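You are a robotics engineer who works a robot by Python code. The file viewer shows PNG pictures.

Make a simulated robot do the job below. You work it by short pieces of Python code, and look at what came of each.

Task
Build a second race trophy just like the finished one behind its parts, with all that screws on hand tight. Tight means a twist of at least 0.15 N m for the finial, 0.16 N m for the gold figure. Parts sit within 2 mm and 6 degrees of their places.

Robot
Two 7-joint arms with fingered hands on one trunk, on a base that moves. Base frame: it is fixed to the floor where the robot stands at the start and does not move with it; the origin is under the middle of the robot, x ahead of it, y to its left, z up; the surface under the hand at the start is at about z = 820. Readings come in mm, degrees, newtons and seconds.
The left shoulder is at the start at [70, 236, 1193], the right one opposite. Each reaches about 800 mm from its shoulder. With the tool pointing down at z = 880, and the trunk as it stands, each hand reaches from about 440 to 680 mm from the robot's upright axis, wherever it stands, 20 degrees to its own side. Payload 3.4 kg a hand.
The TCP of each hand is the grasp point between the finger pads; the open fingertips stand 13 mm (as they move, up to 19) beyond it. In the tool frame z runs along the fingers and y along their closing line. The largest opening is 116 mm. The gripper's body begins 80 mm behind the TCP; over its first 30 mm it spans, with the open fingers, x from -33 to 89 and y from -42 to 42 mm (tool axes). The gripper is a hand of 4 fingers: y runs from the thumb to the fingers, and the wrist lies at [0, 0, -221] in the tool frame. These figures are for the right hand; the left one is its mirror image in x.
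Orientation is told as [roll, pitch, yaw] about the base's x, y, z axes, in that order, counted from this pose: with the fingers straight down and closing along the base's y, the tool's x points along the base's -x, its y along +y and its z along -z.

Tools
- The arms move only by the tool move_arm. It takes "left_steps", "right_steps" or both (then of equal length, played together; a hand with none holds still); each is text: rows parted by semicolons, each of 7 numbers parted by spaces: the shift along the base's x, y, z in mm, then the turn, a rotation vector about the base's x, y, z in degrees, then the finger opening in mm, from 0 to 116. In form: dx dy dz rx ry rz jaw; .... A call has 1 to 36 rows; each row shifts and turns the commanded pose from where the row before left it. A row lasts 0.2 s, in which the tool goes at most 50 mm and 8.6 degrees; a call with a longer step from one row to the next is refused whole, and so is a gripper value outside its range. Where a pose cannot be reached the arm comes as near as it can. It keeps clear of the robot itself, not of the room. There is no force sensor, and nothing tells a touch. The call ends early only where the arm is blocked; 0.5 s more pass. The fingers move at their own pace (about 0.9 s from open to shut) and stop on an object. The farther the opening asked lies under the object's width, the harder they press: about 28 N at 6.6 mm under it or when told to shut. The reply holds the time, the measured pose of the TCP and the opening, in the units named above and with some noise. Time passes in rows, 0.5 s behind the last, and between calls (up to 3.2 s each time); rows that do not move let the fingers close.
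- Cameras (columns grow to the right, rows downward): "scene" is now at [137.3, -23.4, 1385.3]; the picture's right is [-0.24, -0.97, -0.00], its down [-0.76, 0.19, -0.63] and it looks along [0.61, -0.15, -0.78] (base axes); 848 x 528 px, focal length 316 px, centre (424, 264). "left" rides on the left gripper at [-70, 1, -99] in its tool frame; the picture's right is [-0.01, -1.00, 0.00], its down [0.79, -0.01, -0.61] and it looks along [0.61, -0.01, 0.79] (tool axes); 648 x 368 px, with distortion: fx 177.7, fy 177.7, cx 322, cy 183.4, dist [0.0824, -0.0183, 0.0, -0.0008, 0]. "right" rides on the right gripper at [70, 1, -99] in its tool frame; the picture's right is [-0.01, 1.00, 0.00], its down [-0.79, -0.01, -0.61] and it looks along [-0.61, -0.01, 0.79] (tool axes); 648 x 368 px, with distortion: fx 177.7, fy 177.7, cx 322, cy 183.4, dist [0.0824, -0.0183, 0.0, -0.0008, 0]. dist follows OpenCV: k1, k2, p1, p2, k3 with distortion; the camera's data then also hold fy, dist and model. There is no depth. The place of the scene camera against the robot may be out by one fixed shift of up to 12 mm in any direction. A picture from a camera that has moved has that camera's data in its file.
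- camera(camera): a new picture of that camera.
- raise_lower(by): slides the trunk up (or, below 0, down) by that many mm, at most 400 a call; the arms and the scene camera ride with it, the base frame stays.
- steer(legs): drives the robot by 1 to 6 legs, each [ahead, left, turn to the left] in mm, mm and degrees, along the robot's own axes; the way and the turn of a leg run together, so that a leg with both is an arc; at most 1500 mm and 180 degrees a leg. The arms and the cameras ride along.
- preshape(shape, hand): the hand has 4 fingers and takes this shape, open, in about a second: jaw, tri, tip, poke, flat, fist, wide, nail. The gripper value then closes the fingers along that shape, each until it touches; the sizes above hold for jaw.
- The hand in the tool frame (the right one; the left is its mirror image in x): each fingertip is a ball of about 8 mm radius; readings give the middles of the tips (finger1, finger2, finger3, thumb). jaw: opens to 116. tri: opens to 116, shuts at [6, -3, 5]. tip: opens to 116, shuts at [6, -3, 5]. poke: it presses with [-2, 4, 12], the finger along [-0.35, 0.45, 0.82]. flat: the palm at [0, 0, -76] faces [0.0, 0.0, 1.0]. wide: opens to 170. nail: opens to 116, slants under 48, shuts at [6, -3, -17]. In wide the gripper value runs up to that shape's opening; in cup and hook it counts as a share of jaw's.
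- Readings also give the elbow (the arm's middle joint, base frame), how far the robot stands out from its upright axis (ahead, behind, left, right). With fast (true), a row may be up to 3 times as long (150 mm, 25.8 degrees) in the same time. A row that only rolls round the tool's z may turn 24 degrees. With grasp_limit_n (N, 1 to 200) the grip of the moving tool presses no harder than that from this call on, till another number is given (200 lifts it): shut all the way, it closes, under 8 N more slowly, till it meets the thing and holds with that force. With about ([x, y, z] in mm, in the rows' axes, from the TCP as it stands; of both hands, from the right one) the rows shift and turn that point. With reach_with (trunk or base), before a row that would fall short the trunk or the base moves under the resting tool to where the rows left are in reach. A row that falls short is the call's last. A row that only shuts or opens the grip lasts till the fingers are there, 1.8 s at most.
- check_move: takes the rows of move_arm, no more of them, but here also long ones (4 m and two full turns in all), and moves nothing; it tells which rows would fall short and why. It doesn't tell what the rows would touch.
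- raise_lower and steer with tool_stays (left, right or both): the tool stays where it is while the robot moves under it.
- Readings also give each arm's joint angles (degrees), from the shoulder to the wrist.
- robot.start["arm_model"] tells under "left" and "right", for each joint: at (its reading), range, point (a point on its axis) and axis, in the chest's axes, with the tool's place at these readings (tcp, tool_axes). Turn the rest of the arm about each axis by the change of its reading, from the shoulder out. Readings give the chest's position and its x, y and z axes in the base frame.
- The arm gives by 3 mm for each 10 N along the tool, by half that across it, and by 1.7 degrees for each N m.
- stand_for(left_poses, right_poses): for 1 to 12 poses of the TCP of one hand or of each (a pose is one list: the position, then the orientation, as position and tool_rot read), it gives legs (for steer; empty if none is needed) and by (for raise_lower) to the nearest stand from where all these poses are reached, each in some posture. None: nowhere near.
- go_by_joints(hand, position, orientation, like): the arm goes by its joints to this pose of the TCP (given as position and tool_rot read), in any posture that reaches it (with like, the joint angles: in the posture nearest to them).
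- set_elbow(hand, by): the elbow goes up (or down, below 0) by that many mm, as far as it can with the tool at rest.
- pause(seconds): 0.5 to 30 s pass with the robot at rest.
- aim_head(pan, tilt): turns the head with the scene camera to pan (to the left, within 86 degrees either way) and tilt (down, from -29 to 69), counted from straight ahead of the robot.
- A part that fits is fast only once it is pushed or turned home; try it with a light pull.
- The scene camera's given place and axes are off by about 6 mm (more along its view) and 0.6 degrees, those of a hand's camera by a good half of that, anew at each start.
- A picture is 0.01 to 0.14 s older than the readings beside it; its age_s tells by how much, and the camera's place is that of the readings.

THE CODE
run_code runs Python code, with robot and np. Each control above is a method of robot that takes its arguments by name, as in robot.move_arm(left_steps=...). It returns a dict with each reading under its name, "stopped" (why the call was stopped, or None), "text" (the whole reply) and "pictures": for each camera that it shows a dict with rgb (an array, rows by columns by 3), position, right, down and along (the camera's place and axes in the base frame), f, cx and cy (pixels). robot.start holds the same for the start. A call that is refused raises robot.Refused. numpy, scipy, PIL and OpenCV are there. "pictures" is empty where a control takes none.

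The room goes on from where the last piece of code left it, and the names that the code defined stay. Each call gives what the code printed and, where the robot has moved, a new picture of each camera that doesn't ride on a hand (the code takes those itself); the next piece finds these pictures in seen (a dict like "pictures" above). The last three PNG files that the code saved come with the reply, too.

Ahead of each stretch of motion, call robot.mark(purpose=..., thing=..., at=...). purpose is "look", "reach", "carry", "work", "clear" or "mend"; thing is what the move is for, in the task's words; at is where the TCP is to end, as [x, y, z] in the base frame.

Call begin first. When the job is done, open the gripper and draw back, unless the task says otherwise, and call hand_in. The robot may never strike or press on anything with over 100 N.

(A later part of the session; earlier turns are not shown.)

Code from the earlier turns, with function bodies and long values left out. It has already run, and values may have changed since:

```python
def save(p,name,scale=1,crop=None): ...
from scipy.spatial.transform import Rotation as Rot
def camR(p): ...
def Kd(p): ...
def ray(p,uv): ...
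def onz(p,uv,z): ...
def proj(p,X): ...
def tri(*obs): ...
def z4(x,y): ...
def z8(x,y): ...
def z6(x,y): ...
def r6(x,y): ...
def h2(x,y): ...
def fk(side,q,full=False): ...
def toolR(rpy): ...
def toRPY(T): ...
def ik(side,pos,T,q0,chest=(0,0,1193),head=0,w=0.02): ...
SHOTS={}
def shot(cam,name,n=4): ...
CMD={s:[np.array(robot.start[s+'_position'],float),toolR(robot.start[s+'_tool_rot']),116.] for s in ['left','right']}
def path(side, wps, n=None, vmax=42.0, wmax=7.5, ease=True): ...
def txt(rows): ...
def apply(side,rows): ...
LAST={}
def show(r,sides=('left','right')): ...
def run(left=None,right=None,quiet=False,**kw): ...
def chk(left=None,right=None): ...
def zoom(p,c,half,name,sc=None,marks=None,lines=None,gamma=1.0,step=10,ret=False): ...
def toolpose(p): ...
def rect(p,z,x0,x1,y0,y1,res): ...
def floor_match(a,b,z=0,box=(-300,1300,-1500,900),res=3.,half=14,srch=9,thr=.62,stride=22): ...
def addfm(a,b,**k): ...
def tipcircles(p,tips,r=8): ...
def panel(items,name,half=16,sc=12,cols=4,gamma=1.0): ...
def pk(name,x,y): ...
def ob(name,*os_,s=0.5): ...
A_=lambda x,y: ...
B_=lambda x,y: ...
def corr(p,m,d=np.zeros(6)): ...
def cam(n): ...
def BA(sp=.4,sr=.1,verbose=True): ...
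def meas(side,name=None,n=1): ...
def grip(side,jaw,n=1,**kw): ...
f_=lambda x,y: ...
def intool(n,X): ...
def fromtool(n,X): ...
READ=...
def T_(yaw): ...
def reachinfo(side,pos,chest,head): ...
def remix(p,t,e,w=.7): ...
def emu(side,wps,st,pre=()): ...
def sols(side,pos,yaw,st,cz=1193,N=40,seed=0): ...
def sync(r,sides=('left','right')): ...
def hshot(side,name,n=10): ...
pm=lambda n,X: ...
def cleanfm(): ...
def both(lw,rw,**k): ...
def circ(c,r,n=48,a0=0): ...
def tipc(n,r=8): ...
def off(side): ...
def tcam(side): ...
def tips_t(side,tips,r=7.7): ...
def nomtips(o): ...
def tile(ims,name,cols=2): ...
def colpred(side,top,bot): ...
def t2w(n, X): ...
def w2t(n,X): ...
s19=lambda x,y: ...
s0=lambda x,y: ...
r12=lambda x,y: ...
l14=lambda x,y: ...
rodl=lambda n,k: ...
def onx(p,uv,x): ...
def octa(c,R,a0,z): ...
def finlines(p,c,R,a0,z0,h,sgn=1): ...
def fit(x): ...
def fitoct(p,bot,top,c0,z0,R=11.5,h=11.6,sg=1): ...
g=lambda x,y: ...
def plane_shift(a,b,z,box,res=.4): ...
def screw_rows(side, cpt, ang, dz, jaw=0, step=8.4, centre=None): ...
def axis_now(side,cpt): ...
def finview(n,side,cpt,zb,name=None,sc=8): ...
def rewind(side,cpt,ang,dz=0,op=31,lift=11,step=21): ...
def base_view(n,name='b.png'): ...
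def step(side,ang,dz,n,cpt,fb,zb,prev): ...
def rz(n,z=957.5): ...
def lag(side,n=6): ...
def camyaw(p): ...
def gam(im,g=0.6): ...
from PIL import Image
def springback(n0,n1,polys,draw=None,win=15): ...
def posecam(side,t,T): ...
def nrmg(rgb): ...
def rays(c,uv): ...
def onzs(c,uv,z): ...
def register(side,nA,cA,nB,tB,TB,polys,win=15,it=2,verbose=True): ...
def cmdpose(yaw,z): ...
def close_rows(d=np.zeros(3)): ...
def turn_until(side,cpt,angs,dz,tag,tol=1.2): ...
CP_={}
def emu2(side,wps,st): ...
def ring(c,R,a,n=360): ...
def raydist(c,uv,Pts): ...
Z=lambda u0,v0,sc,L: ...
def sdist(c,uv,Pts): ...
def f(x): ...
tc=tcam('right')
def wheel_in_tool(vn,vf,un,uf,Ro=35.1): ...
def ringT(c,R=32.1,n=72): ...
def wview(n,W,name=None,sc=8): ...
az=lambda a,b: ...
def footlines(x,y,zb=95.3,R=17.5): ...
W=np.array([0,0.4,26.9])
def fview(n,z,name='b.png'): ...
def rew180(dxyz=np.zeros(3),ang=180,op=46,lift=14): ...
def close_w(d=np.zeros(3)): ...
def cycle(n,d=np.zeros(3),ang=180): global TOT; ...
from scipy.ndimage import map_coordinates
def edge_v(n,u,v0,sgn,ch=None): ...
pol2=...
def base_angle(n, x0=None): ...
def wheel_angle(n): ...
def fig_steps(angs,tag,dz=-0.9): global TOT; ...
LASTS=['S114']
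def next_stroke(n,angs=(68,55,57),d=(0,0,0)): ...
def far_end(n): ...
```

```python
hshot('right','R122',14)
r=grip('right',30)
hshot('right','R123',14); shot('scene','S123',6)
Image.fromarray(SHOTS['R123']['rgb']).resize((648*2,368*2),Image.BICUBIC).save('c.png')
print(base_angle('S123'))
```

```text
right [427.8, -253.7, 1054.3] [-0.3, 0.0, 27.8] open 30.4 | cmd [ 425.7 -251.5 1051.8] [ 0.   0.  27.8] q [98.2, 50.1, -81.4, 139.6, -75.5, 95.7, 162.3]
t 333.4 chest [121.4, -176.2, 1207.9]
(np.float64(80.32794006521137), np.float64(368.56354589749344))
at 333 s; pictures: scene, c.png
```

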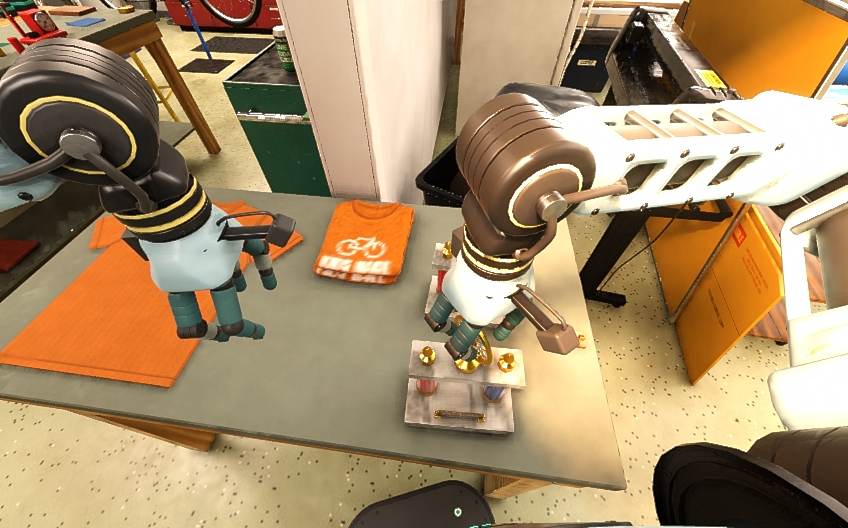

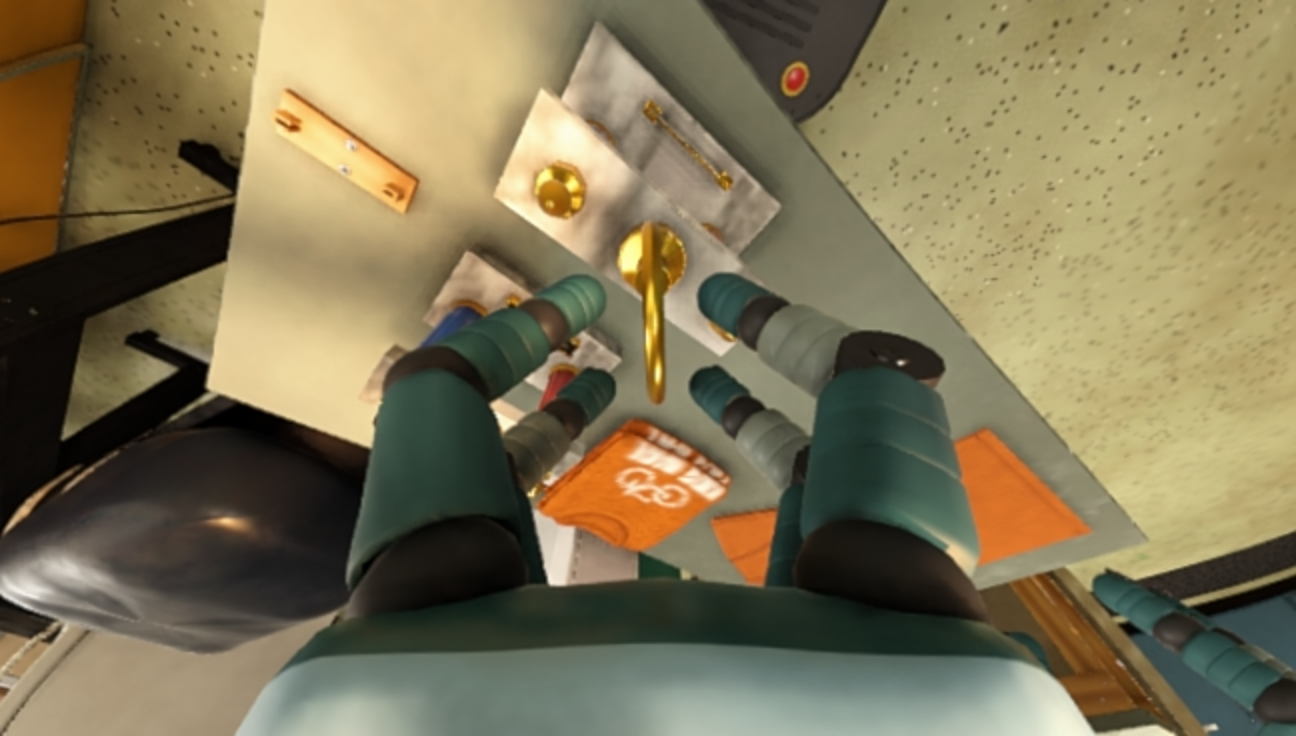

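```python
pol3=[([(450,10),(640,10),(640,245),(580,250),(420,70)],0),([(45,5),(115,5),(105,60),(45,70)],0),([(135,40),(160,40),(215,90),(205,110),(135,65)],826),([(285,225),(318,208),(362,238),(322,270)],845),([(485,210),(500,210),(550,262),(580,262),(580,274),(495,285)],821)]
springback('R122','R123',pol3)
tile([wview('R122',W),wview('R123',W)],'a.png',2)
```

```text
n [80 28 13 18 13] shift [0.06, -2.06, 0.57] turn [-0.025, 0.052, 0.153] sd [0.046, 0.045, 0.037, 0.002, 0.003, 0.002] rms 0.093
at 333 s; pictures: a.png
```

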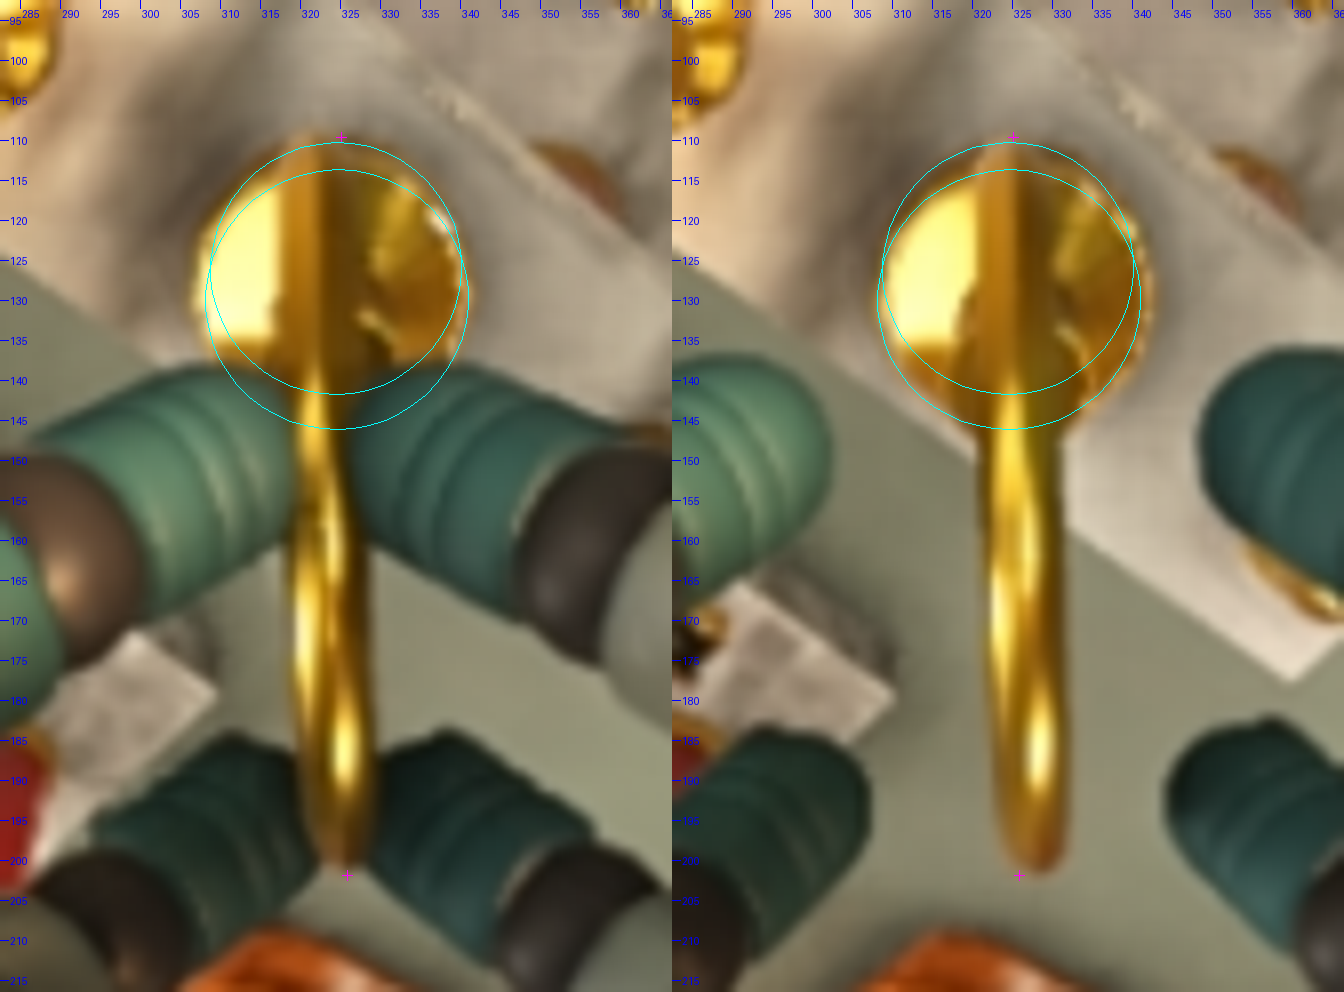

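```python
rows=rew180(dxyz=[0,0.3,-0.7])[1:]; rows[-1,6]=27
r=run(right=rows,fast=True); hshot('right','R124',10)
a,b=edge_v('R124',323,110,1),edge_v('R124',325.5,202,-1); w=wheel_in_tool(a,b,323,325.5); print('wheel in open hand',w.round(1),r['right_position'])
assert abs(w[0]+1.3)<3 and abs(w[2]-29)<3
r=run(right=np.vstack([close_w(),[[0,0,-1.5,0,0,0,0]]]),quiet=True); print(r['right_fingertips'])
LASTS[0]='S123'
names,res=fig_steps([42,30,22],'125')
tile([wview(k,W,sc=5) for k in ['R124']+['R'+k for k in names]],'a.png',4); fview('S'+names[-1],957.5)
```

```text
right [428.0, -253.4, 1056.1] [0.1, -0.1, -152.0] open 26.7 | cmd [ 425.9 -251.5 1051.1] [   0.     0.  -152.2] q [87.0, 48.5, -72.2, 139.7, -79.4, 101.6, -16.6]
t 336.4 chest [122.4, -176.8, 1212.9]
wheel in open hand [-0.9 -0.5 30.7] [428.0, -253.4, 1056.1]
[[19.4, 7.8, 2.5], [-18.6, 9.2, 2.8], [-19.2, -8.3, 2.9], [18.0, -8.7, 2.3]]
1442 yaw 166.6 lag 0.80 tips twist 4.6 wheel 1.2 base [ 80.3 368.5] [427.5, -253.9, 1053.5] [6.8, 10.2, -6.4, -9.1]
resists
b.png u=395.5+x/7, v=297.5+y/7
at 340 s; pictures: scene, a.png, b.png
```

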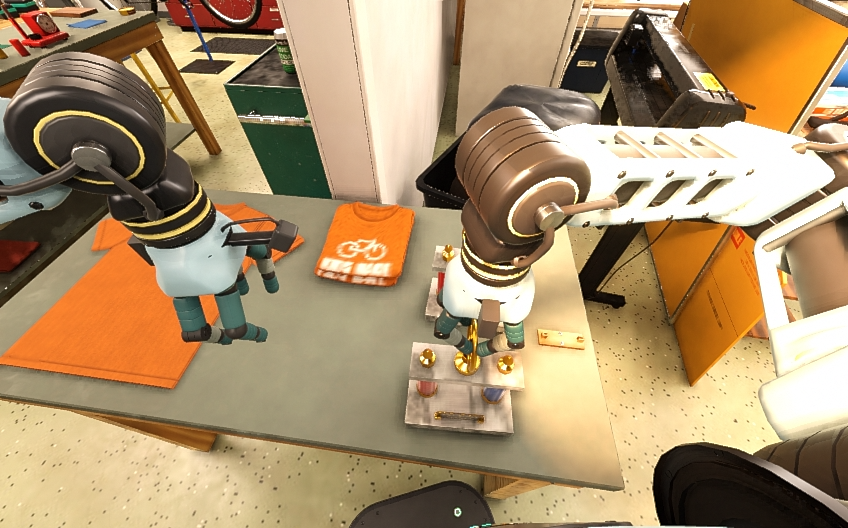

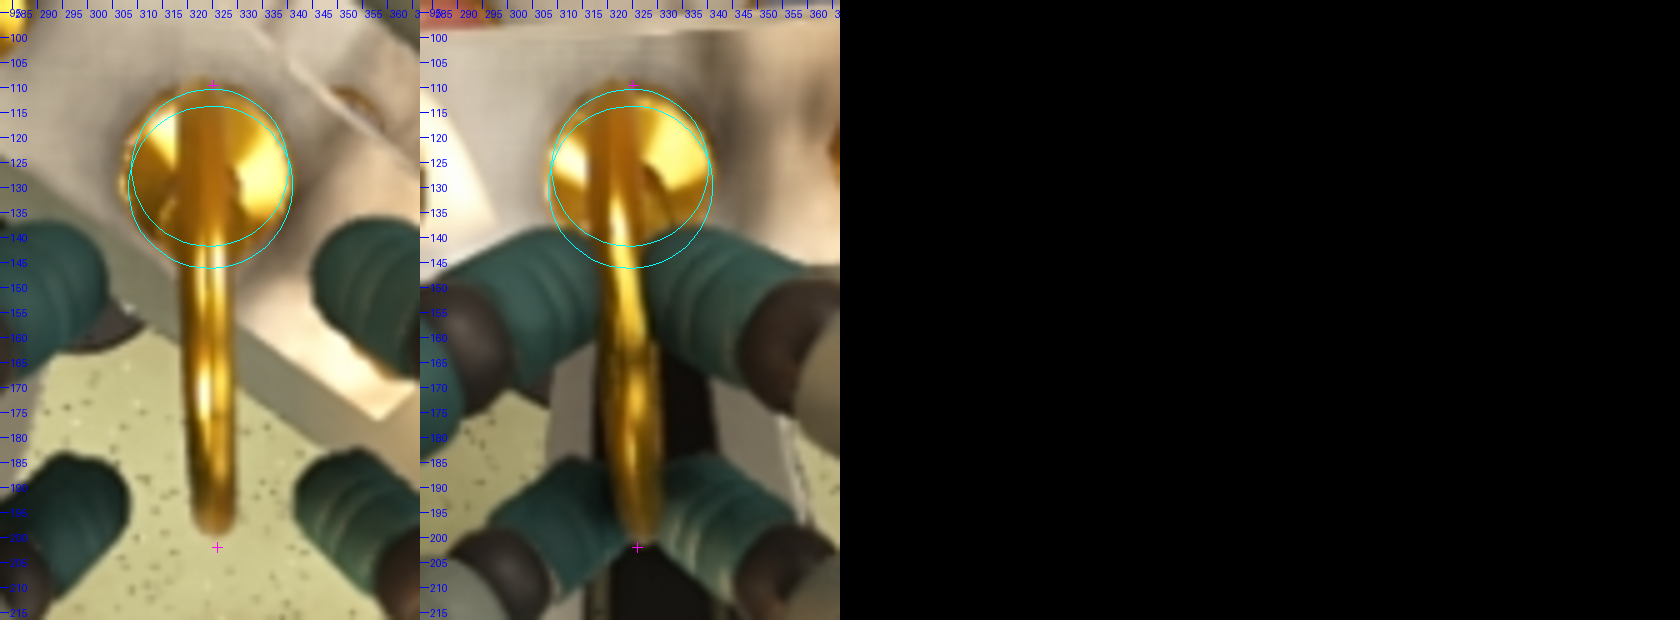

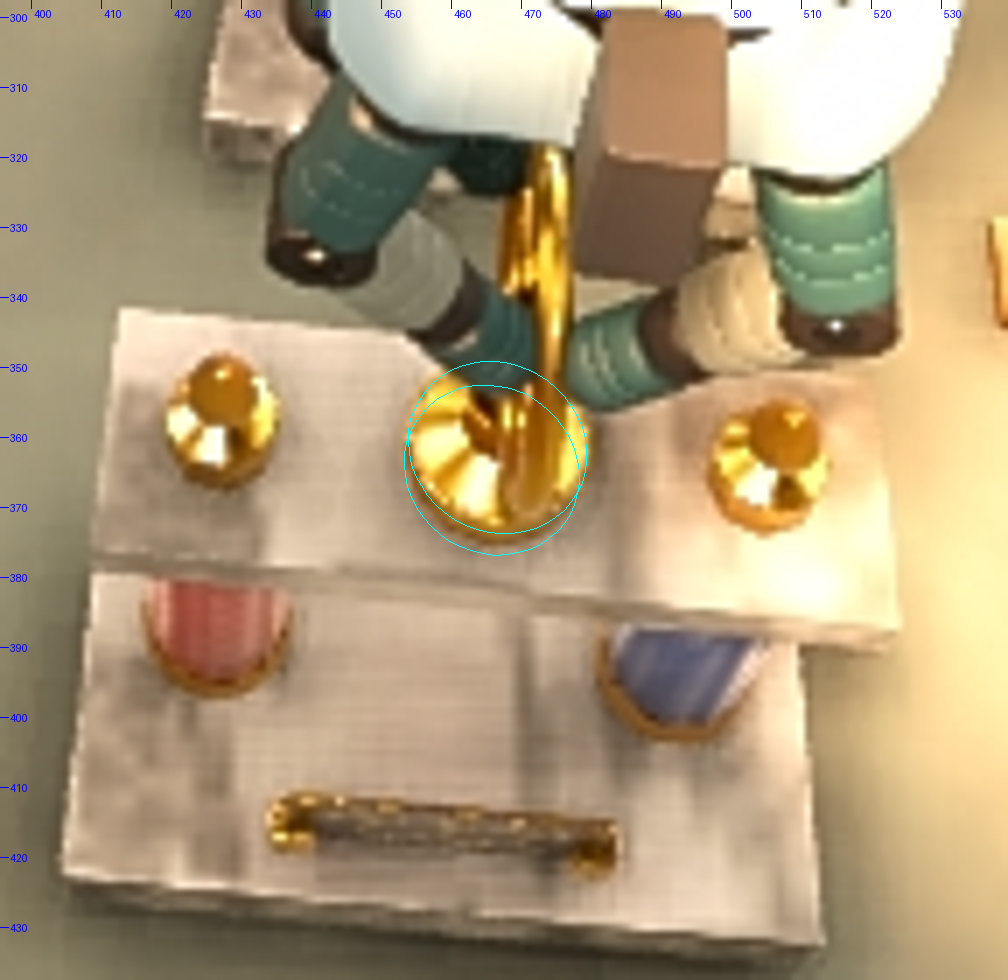

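```python
hshot('right','R126',16); shot('scene','S126',10); CP_['R126']=[CMD['right'][0].copy(),CMD['right'][1].copy()]
Image.fromarray(SHOTS['R126']['rgb']).resize((648*2,368*2),Image.BICUBIC).save('c.png')
def wline(a,W=W):
    c=np.array(W); d=np.array([np.cos(np.radians(a)),-np.sin(np.radians(a)),0]); t=np.linspace(0,2*np.pi,73)
    return [proj(tc,c+32.1*(np.outer(np.cos(t),d)+np.outer(np.sin(t),[0,0,1]))+s*np.array([0,3,0])) for s in(-1,1)]
tile([zoom(k,(324,156),(22,52),None,sc=10,step=5,ret=True,gamma=0.6,lines=wline(a,w)) for k,a,w in[('R107',2.5,[0,-0.9,26.9]),('R126',4.0,[1,-1.0,27.3]),('R124',1.5,[1,-0.5,28])]],'a.png',3)
ref='R121a'; cref=posecam('right',np.array(READ[ref][0]),CP_[ref][1])
pol4=[([(10,10),(200,10),(150,150),(10,200)],0),([(450,10),(640,10),(640,200),(500,170)],0)]
Image.fromarray(SHOTS[ref]['rgb']).resize((648*2,368*2),Image.BICUBIC).save('b.png')
```

```text
at 340 s; pictures: c.png, a.png, b.png
```

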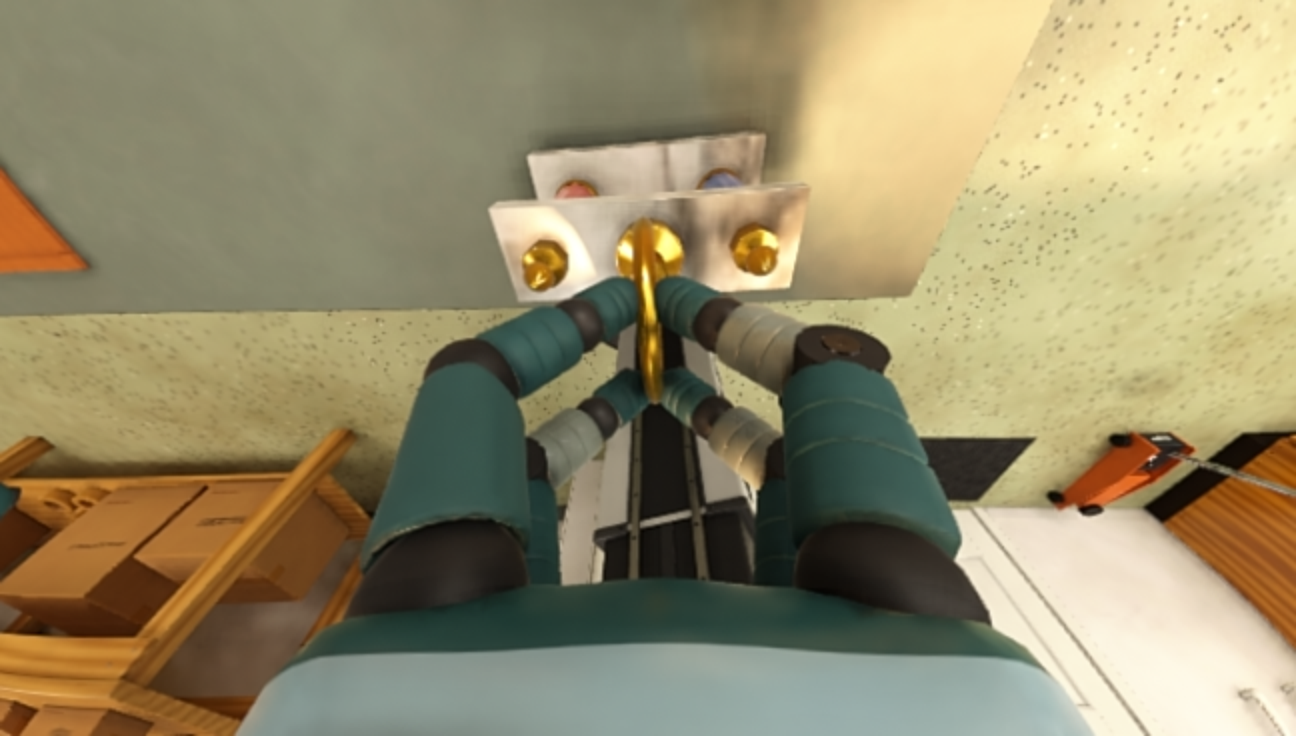

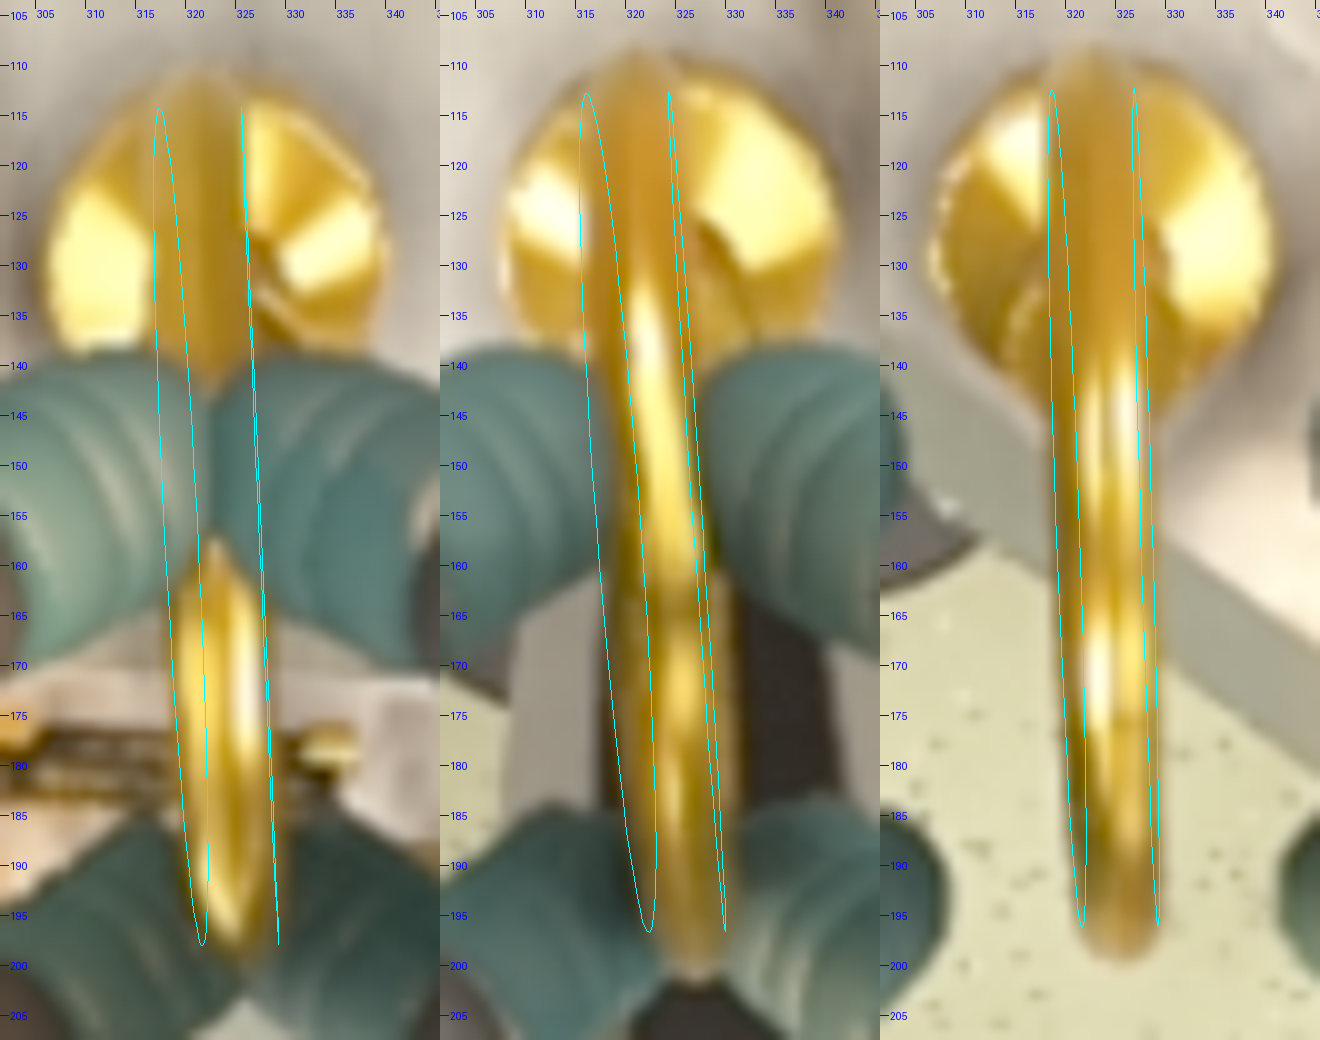

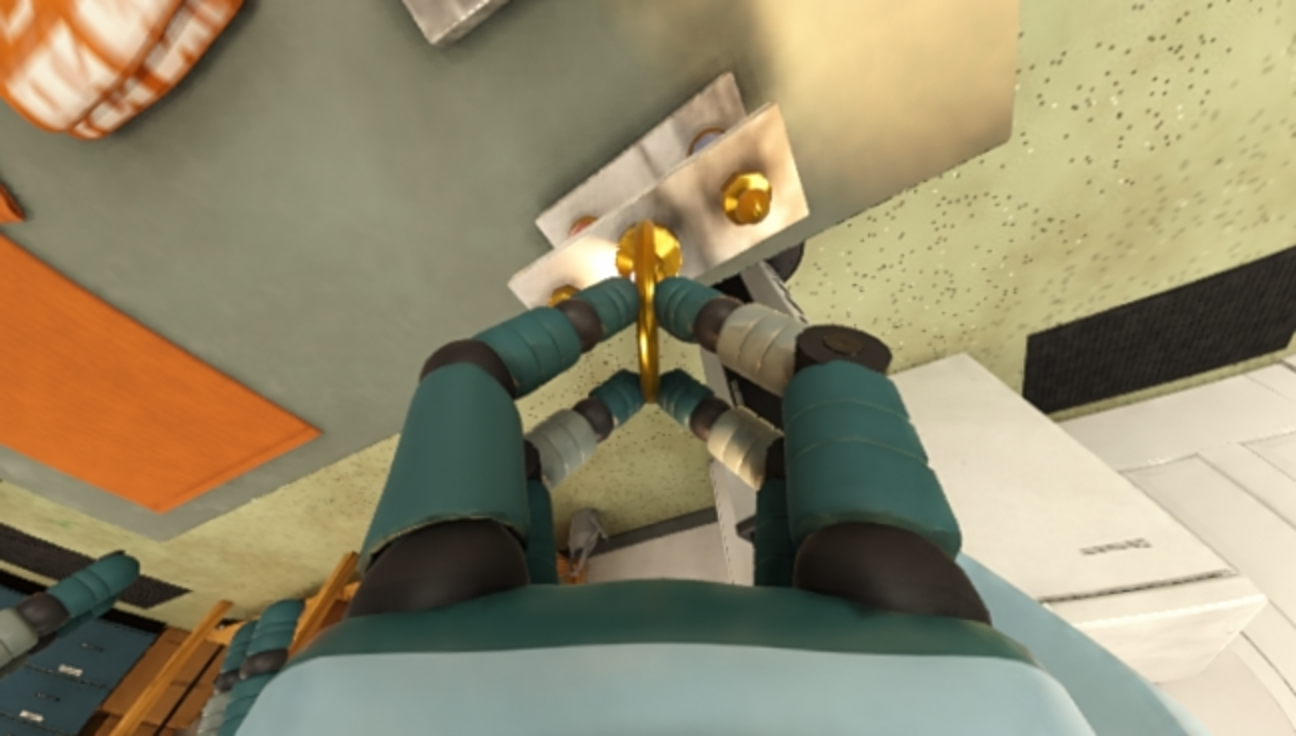

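```python
p126=[([(530,10),(640,10),(640,205),(490,205),(465,150)],0),([(10,165),(195,162),(185,205),(10,212)],0),([(5,85),(20,100),(48,132),(40,140),(5,140)],821),([(450,140),(465,135),(462,152),(448,153)],820)]
c126=posecam('right',np.array(READ['R126'][0]),CP_['R126'][1])
for k,yw in [('R121a',139.8),('R119a',139.8),('R117a',139.8),('R108',187.8),('R124',207.8)]:
    try: register('right','R126',c126,k,np.array(READ[k][0]),T_(yw),p126,it=3)
    except Exception as e: print(k,e)
# bearing of the top plate in the hand, now and at the catch
for k,uvs,z in [('R126',[(244.3,104.2),(404.3,94.2)],1053.5-957.5),('R107',None,1057.7-957.5)]:
    if uvs:
        pp=[onz(tc,uv,z) for uv in uvs]; print(k,np.degrees(np.arctan2(pp[1][0]-pp[0][0],pp[1][1]-pp[0][1])),np.linalg.norm(pp[1]-pp[0]))
```

```text
R121a n [24, 4, 4, 2] shift [-0.31, -1.5, -0.94] turn [-0.017, 0.196, -0.737] sd [0.283, 0.016] rms 0.176
R119a n [25, 7, 6, 2] shift [0.16, -1.34, -0.9] turn [-0.092, 0.174, -0.451] sd [0.439, 0.019] rms 0.268
R117a n [23, 4, 6, 2] shift [-0.35, -1.6, -1.18] turn [-0.194, 0.169, -0.719] sd [0.305, 0.015] rms 0.195
R108 n [73, 37] shift [2.22, -1.3, 0.1] turn [0.083, -0.109, -0.401] sd [0.584, 0.007] rms 0.134
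R124 operands could not be broadcast together with shapes (1,0) (3,) 
R126 2.465263180273744 158.74890079383763
at 340 s; pictures: none, as the robot has not moved
```

```python
ims=[]
for k in ['R107','R126','R112','R121a']:
    c=cam(k)
    for ctr in [(436.5,-198.5),(418,-307)]:
        im=rect(c,968.5,ctr[0]-20,ctr[0]+20,ctr[1]-20,ctr[1]+20,0.1); ims.append(Image.fromarray((255*(im/255.)**0.8).astype(np.uint8)))
tile(ims,'a.png',4)
zoom('L75',(143,115),(45,32),'b.png',sc=12,step=5)
zoom('R74',(325,146),(30,30),'c.png',sc=14,step=5,gamma=0.7,lines=[proj(tc,octa([19.3,-0.3],11.5,a,13.5)) for a in (8,)])
```

```text
b.png u=97.5+x/12, v=82.5+y/12
c.png u=294.5+x/14, v=115.5+y/14
at 340 s; pictures: a.png, b.png, c.png
```

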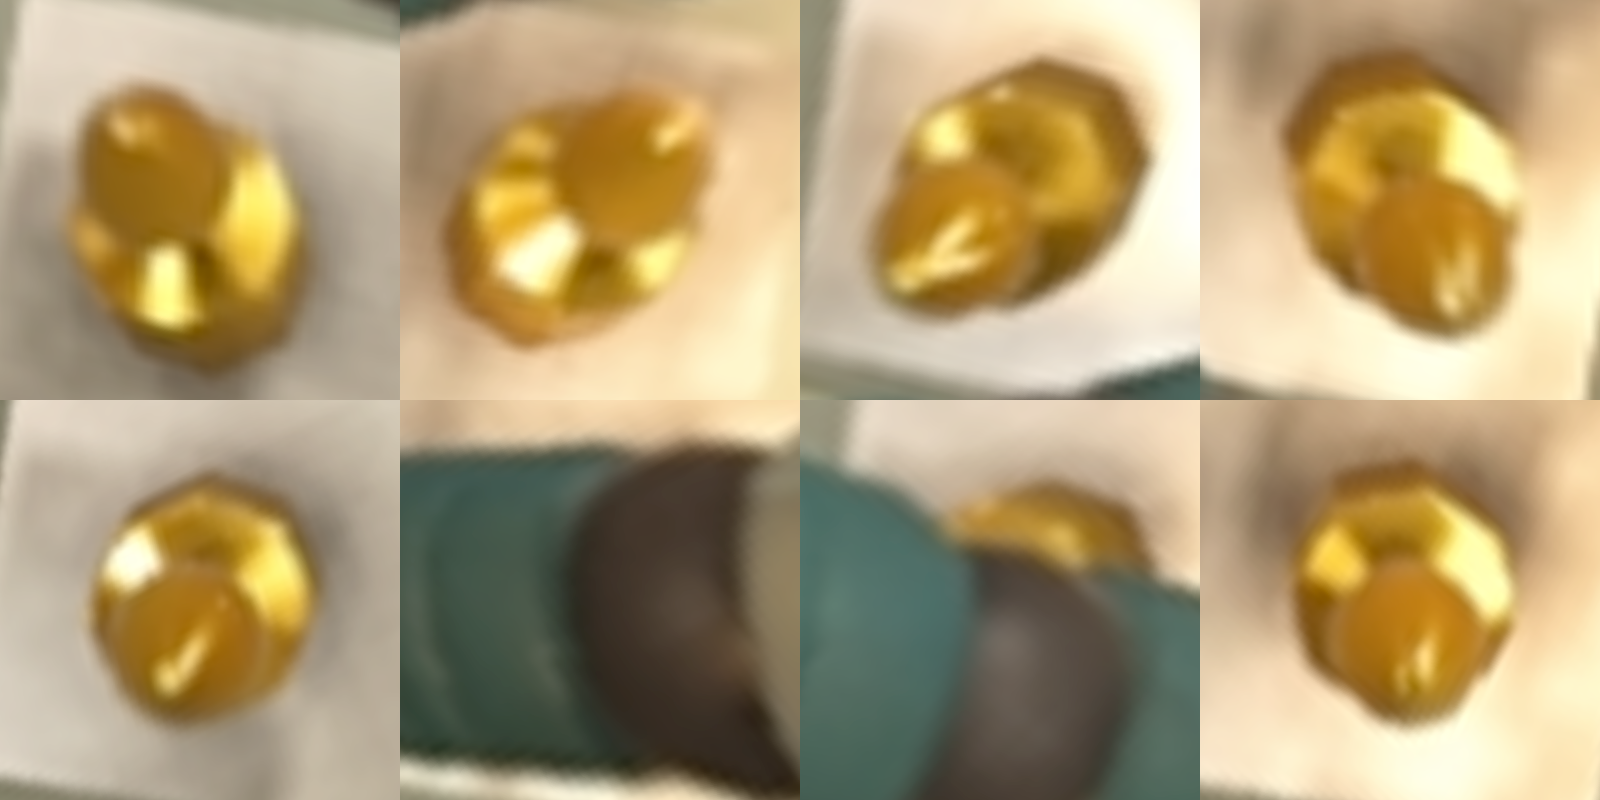

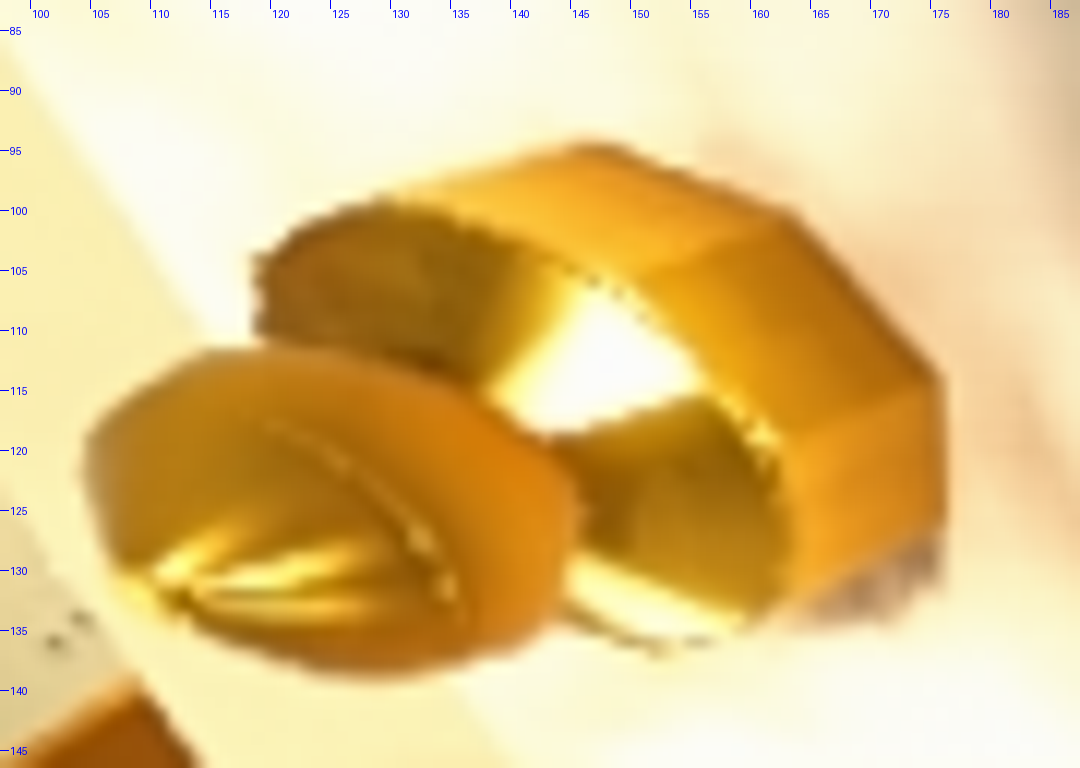

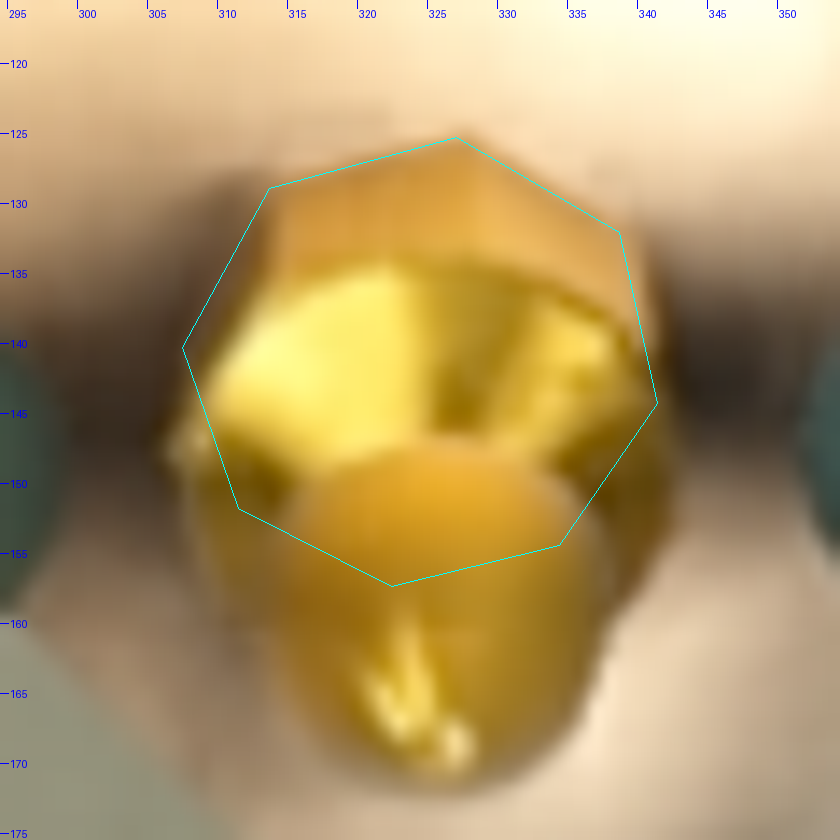

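```python
robot.mark(purpose='mend',thing='gold figure',at=[426,-252,1054])
rows=np.vstack([screw_rows('right',[0,0],48,0.1,step=8),screw_rows('right',[0,0],132,0.4,step=16.5)])
r=run(right=rows,fast=True); OUT=180; print(r['right_fingertips'])
hshot('right','R127',8); shot('scene','S127',6); print(base_angle('S127'))
def rew(ang,d=(0,0,0),op=46,lift=14):
    n=8; rows=np.array([[0,0,0,0,0,ang/n,op]]*n,float); rows[0,2]+=lift*.6; rows[-1,2]-=lift*.55; rows[-1,6]=op-6
    return np.vstack([[[0,0,0,0,0,0,30],[0,0,lift*.4,0,0,0,op]],rows,[np.r_[np.array(d)+[0,0,-lift*.45],0,0,0,27]]])
r=run(right=rew(-180,(0,0,0.3)),fast=True); hshot('right','R128',10)
def wheel_open(n):
    a,b=edge_v(n,324,110,1),edge_v(n,324.5,202,-1); return wheel_in_tool(a,b,324,324.5)
print(wheel_open('R128').round(1))
tile([wview('R127',W),wview('R128',W)],'a.png',2); fview('S127',958)
```

```text
right [429.7, -252.3, 1053.2] [0.0, 0.2, -14.1] open 10.2 | cmd [ 425.7 -251.6 1050. ] [  0.    0.  -14.2] q [78.2, 46.5, -64.8, 139.9, -82.5, 106.8, -153.6]
t 343.0 chest [122.5, -175.8, 1214.8]
[[18.7, 8.7, 1.7], [-19.5, 7.8, 3.0], [-19.1, -9.9, 2.9], [17.9, -8.5, 1.2]]
(np.float64(80.2261769082342), np.float64(368.47904816704033))
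right [429.6, -252.7, 1053.5] [-0.1, -0.1, 165.6] open 26.1 | cmd [ 425.7 -251.6 1050.3] [  0.    0.  165.8] q [96.0, 50.2, -80.5, 139.8, -76.8, 96.0, 24.6]
t 346.5 chest [121.4, -177.3, 1211.3]
[ 0.2 -0.6 24.4]
b.png u=395.5+x/7, v=297.5+y/7
at 346 s; pictures: scene, a.png, b.png
```

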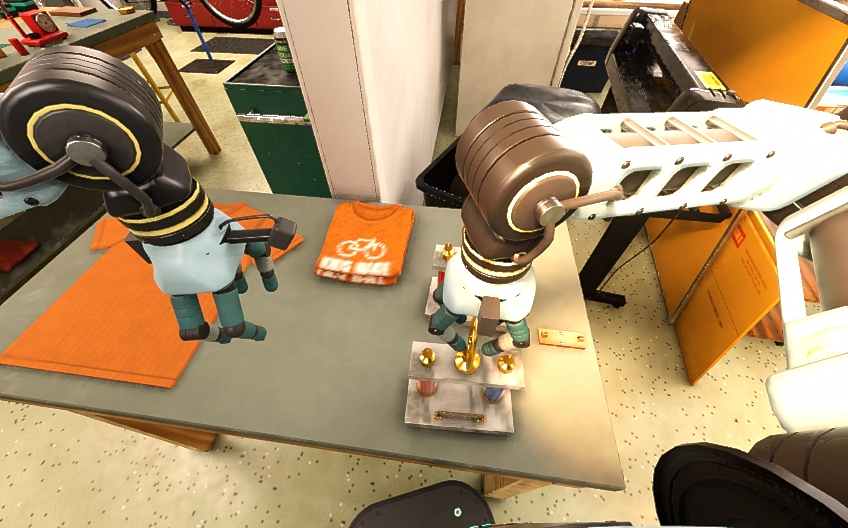

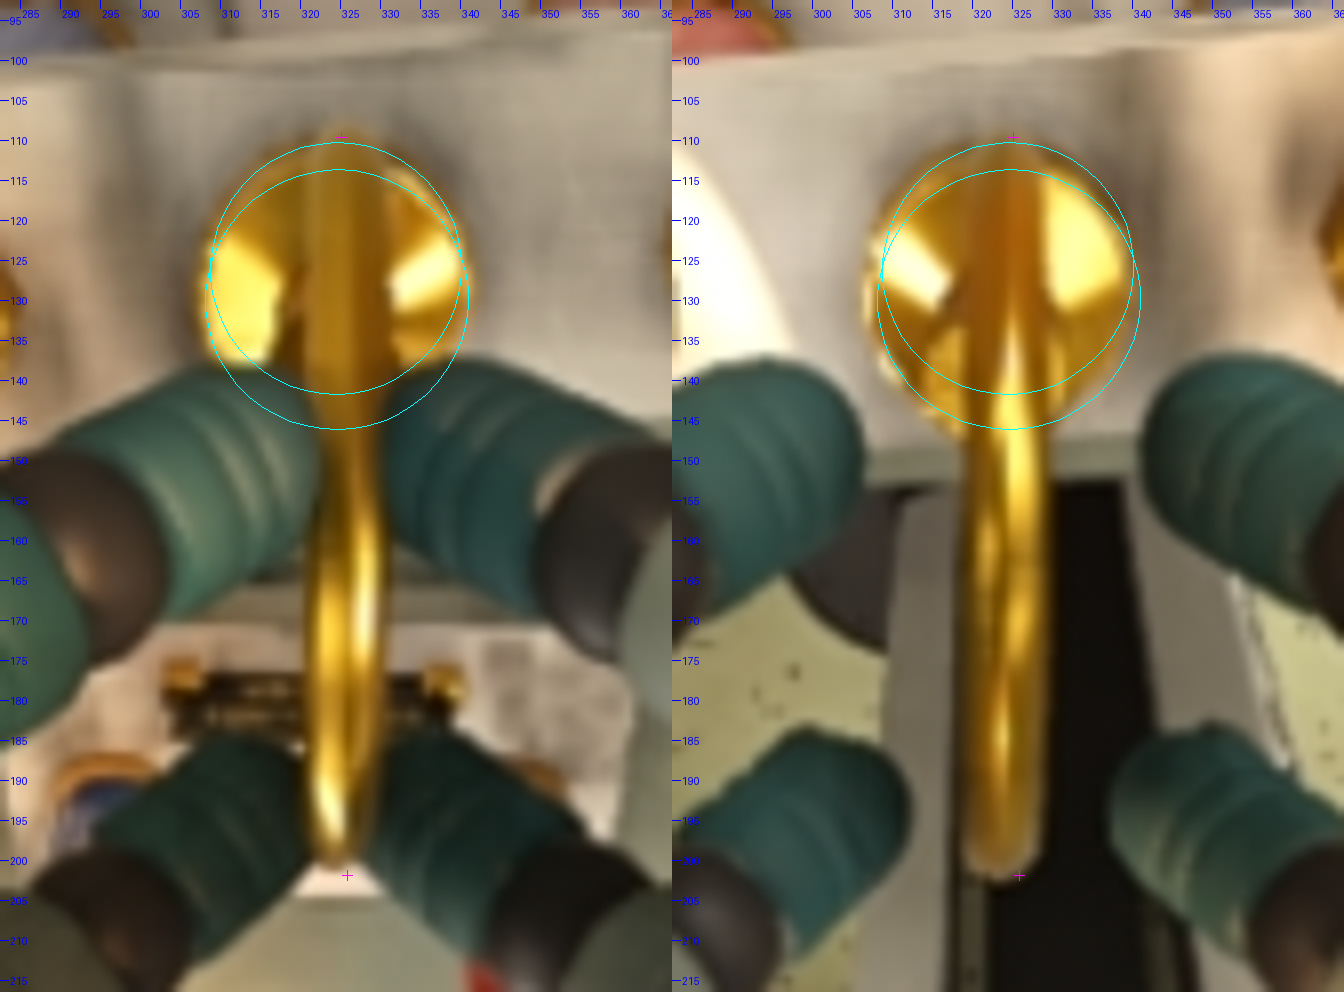

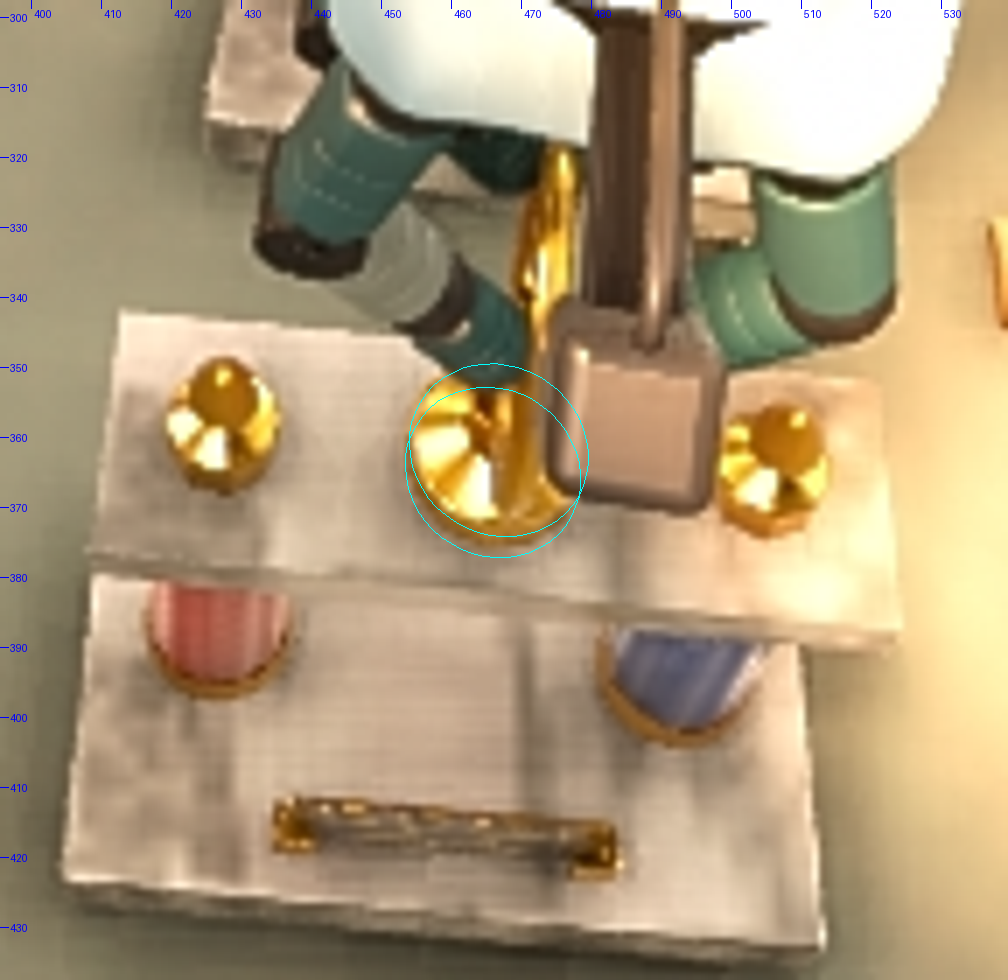

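```python
def roll_rows(ang,dz,step=18):
    n=int(np.ceil(abs(ang)/step)); return np.array([[0,0,dz/n,0,0,ang/n,0]]*n,float)
def out_cycle(n,ang=180,d=np.zeros(3)):
    global OUT
    c=close_w(d); c[1,2]-=1.0
    r=run(right=np.vstack([c,roll_rows(ang,0.5*ang/180)]),fast=True,quiet=True); OUT+=ang; t=r['right_fingertips']
    LAST.update({k:v for k,v in r.items() if k!='pictures'}); hshot('right','R%da'%n,4)
    r=run(right=rew(-180,(0,0,1.0)),fast=True,quiet=True); LAST.update({k:v for k,v in r.items() if k!='pictures'})
    hshot('right','R%d'%n,8); shot('scene','S%d'%n,4); w=wheel_open('R%d'%n)
    print(OUT,r['right_position'],r['right_tool_rot'][2],'wheel',w.round(1),'base',np.round(base_angle('S%d'%n),1),np.array(t)[:,1].tolist()); return w
w=out_cycle(129,91.5)
if abs(w[0]+1.3)<2.5 and abs(w[2]-29)<2.5: w=out_cycle(130)
tile([wview(k,W,sc=5) for k in ['R129a','R129','R130a','R130'] if k in SHOTS],'a.png',4)
```

```text
271.5 [428.0, -254.4, 1052.6] 77.6 wheel [-0.8 -0.5 25.9] base [ 80.2 368.4] [8.0, 6.9, -9.5, -9.3]
at 353 s; pictures: scene, a.png
```

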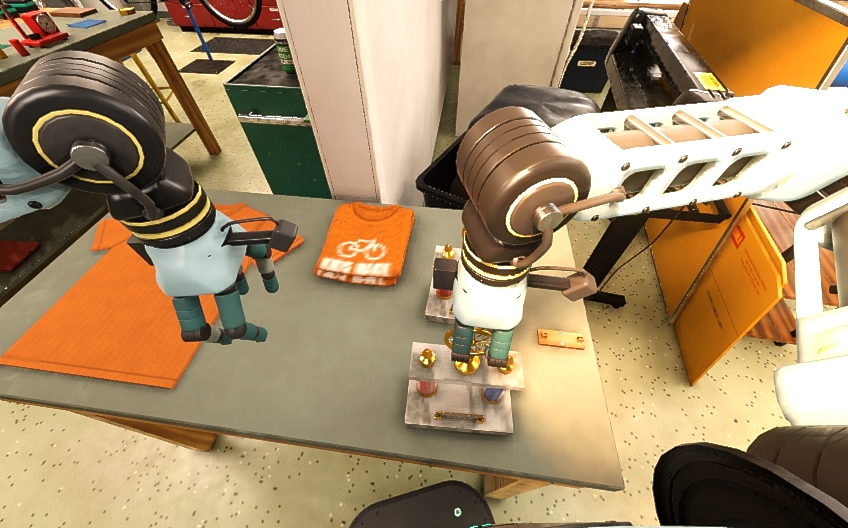

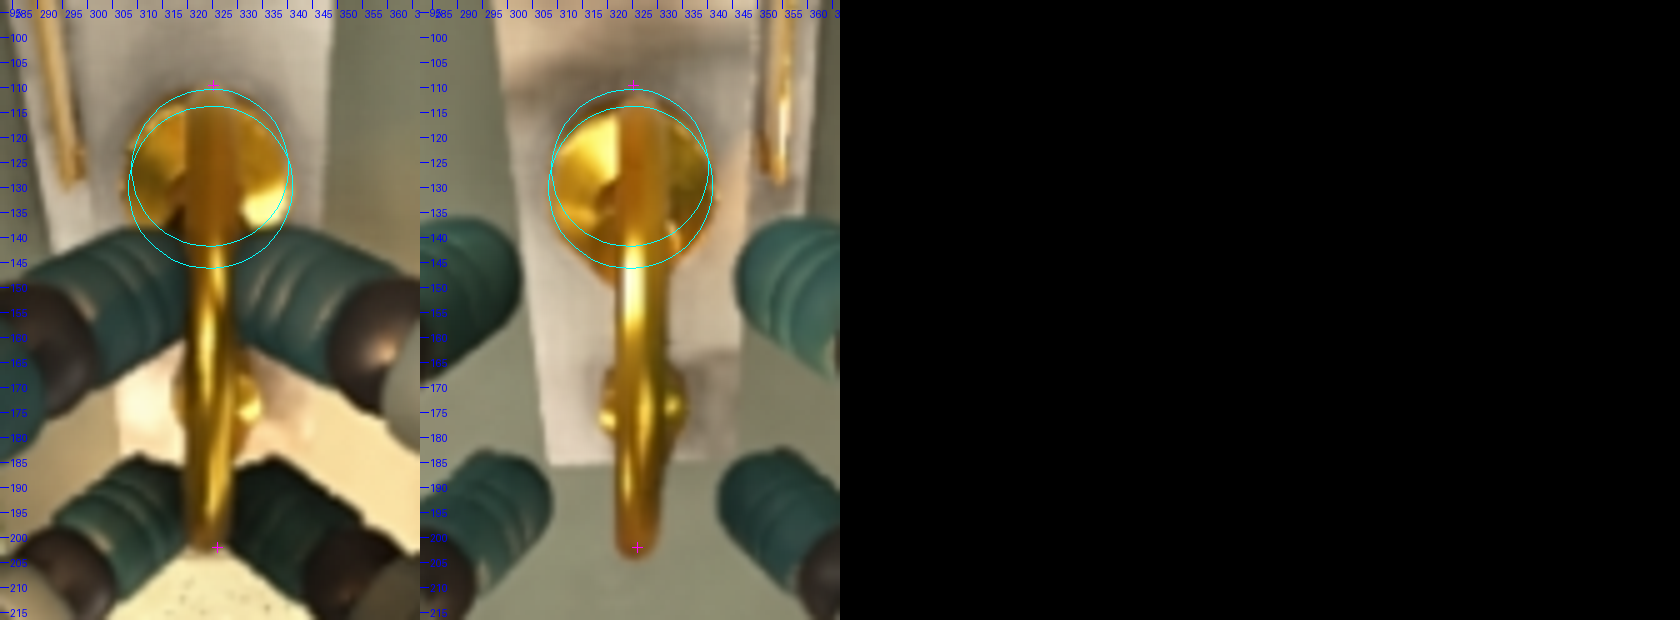

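```python
WT0=np.array([0,0,27.2])
def corr_d(w): e=np.clip(0.5*(w-WT0),-1.2,1.2); e[1]=0; return CMD['right'][1]@e
ks=[]
for n in (130,131,132):
    if abs(w[0])>3 or abs(w[2]-27.2)>3: print('look first'); break
    w=out_cycle(n,180,corr_d(w)); ks.append('R%d'%n)
tile([wview(k,W,sc=5) for k in ks],'a.png',4)
```

```text
451.5 [427.9, -251.9, 1054.9] 77.4 wheel [-1.4 -0.5 29.5] base [ 80.4 368.5] [9.1, 8.0, -8.8, -8.4]
631.5 [427.7, -251.9, 1054.2] 77.5 wheel [-0.6 -0.5 28.4] base [ 80.3 368.5] [8.5, 7.4, -9.3, -7.6]
811.5 [427.6, -253.4, 1054.8] 77.3 wheel [-0.8 -0.5 27.7] base [ 80.2 368.5] [7.5, 7.9, -9.4, -9.1]
at 375 s; pictures: scene, a.png
```

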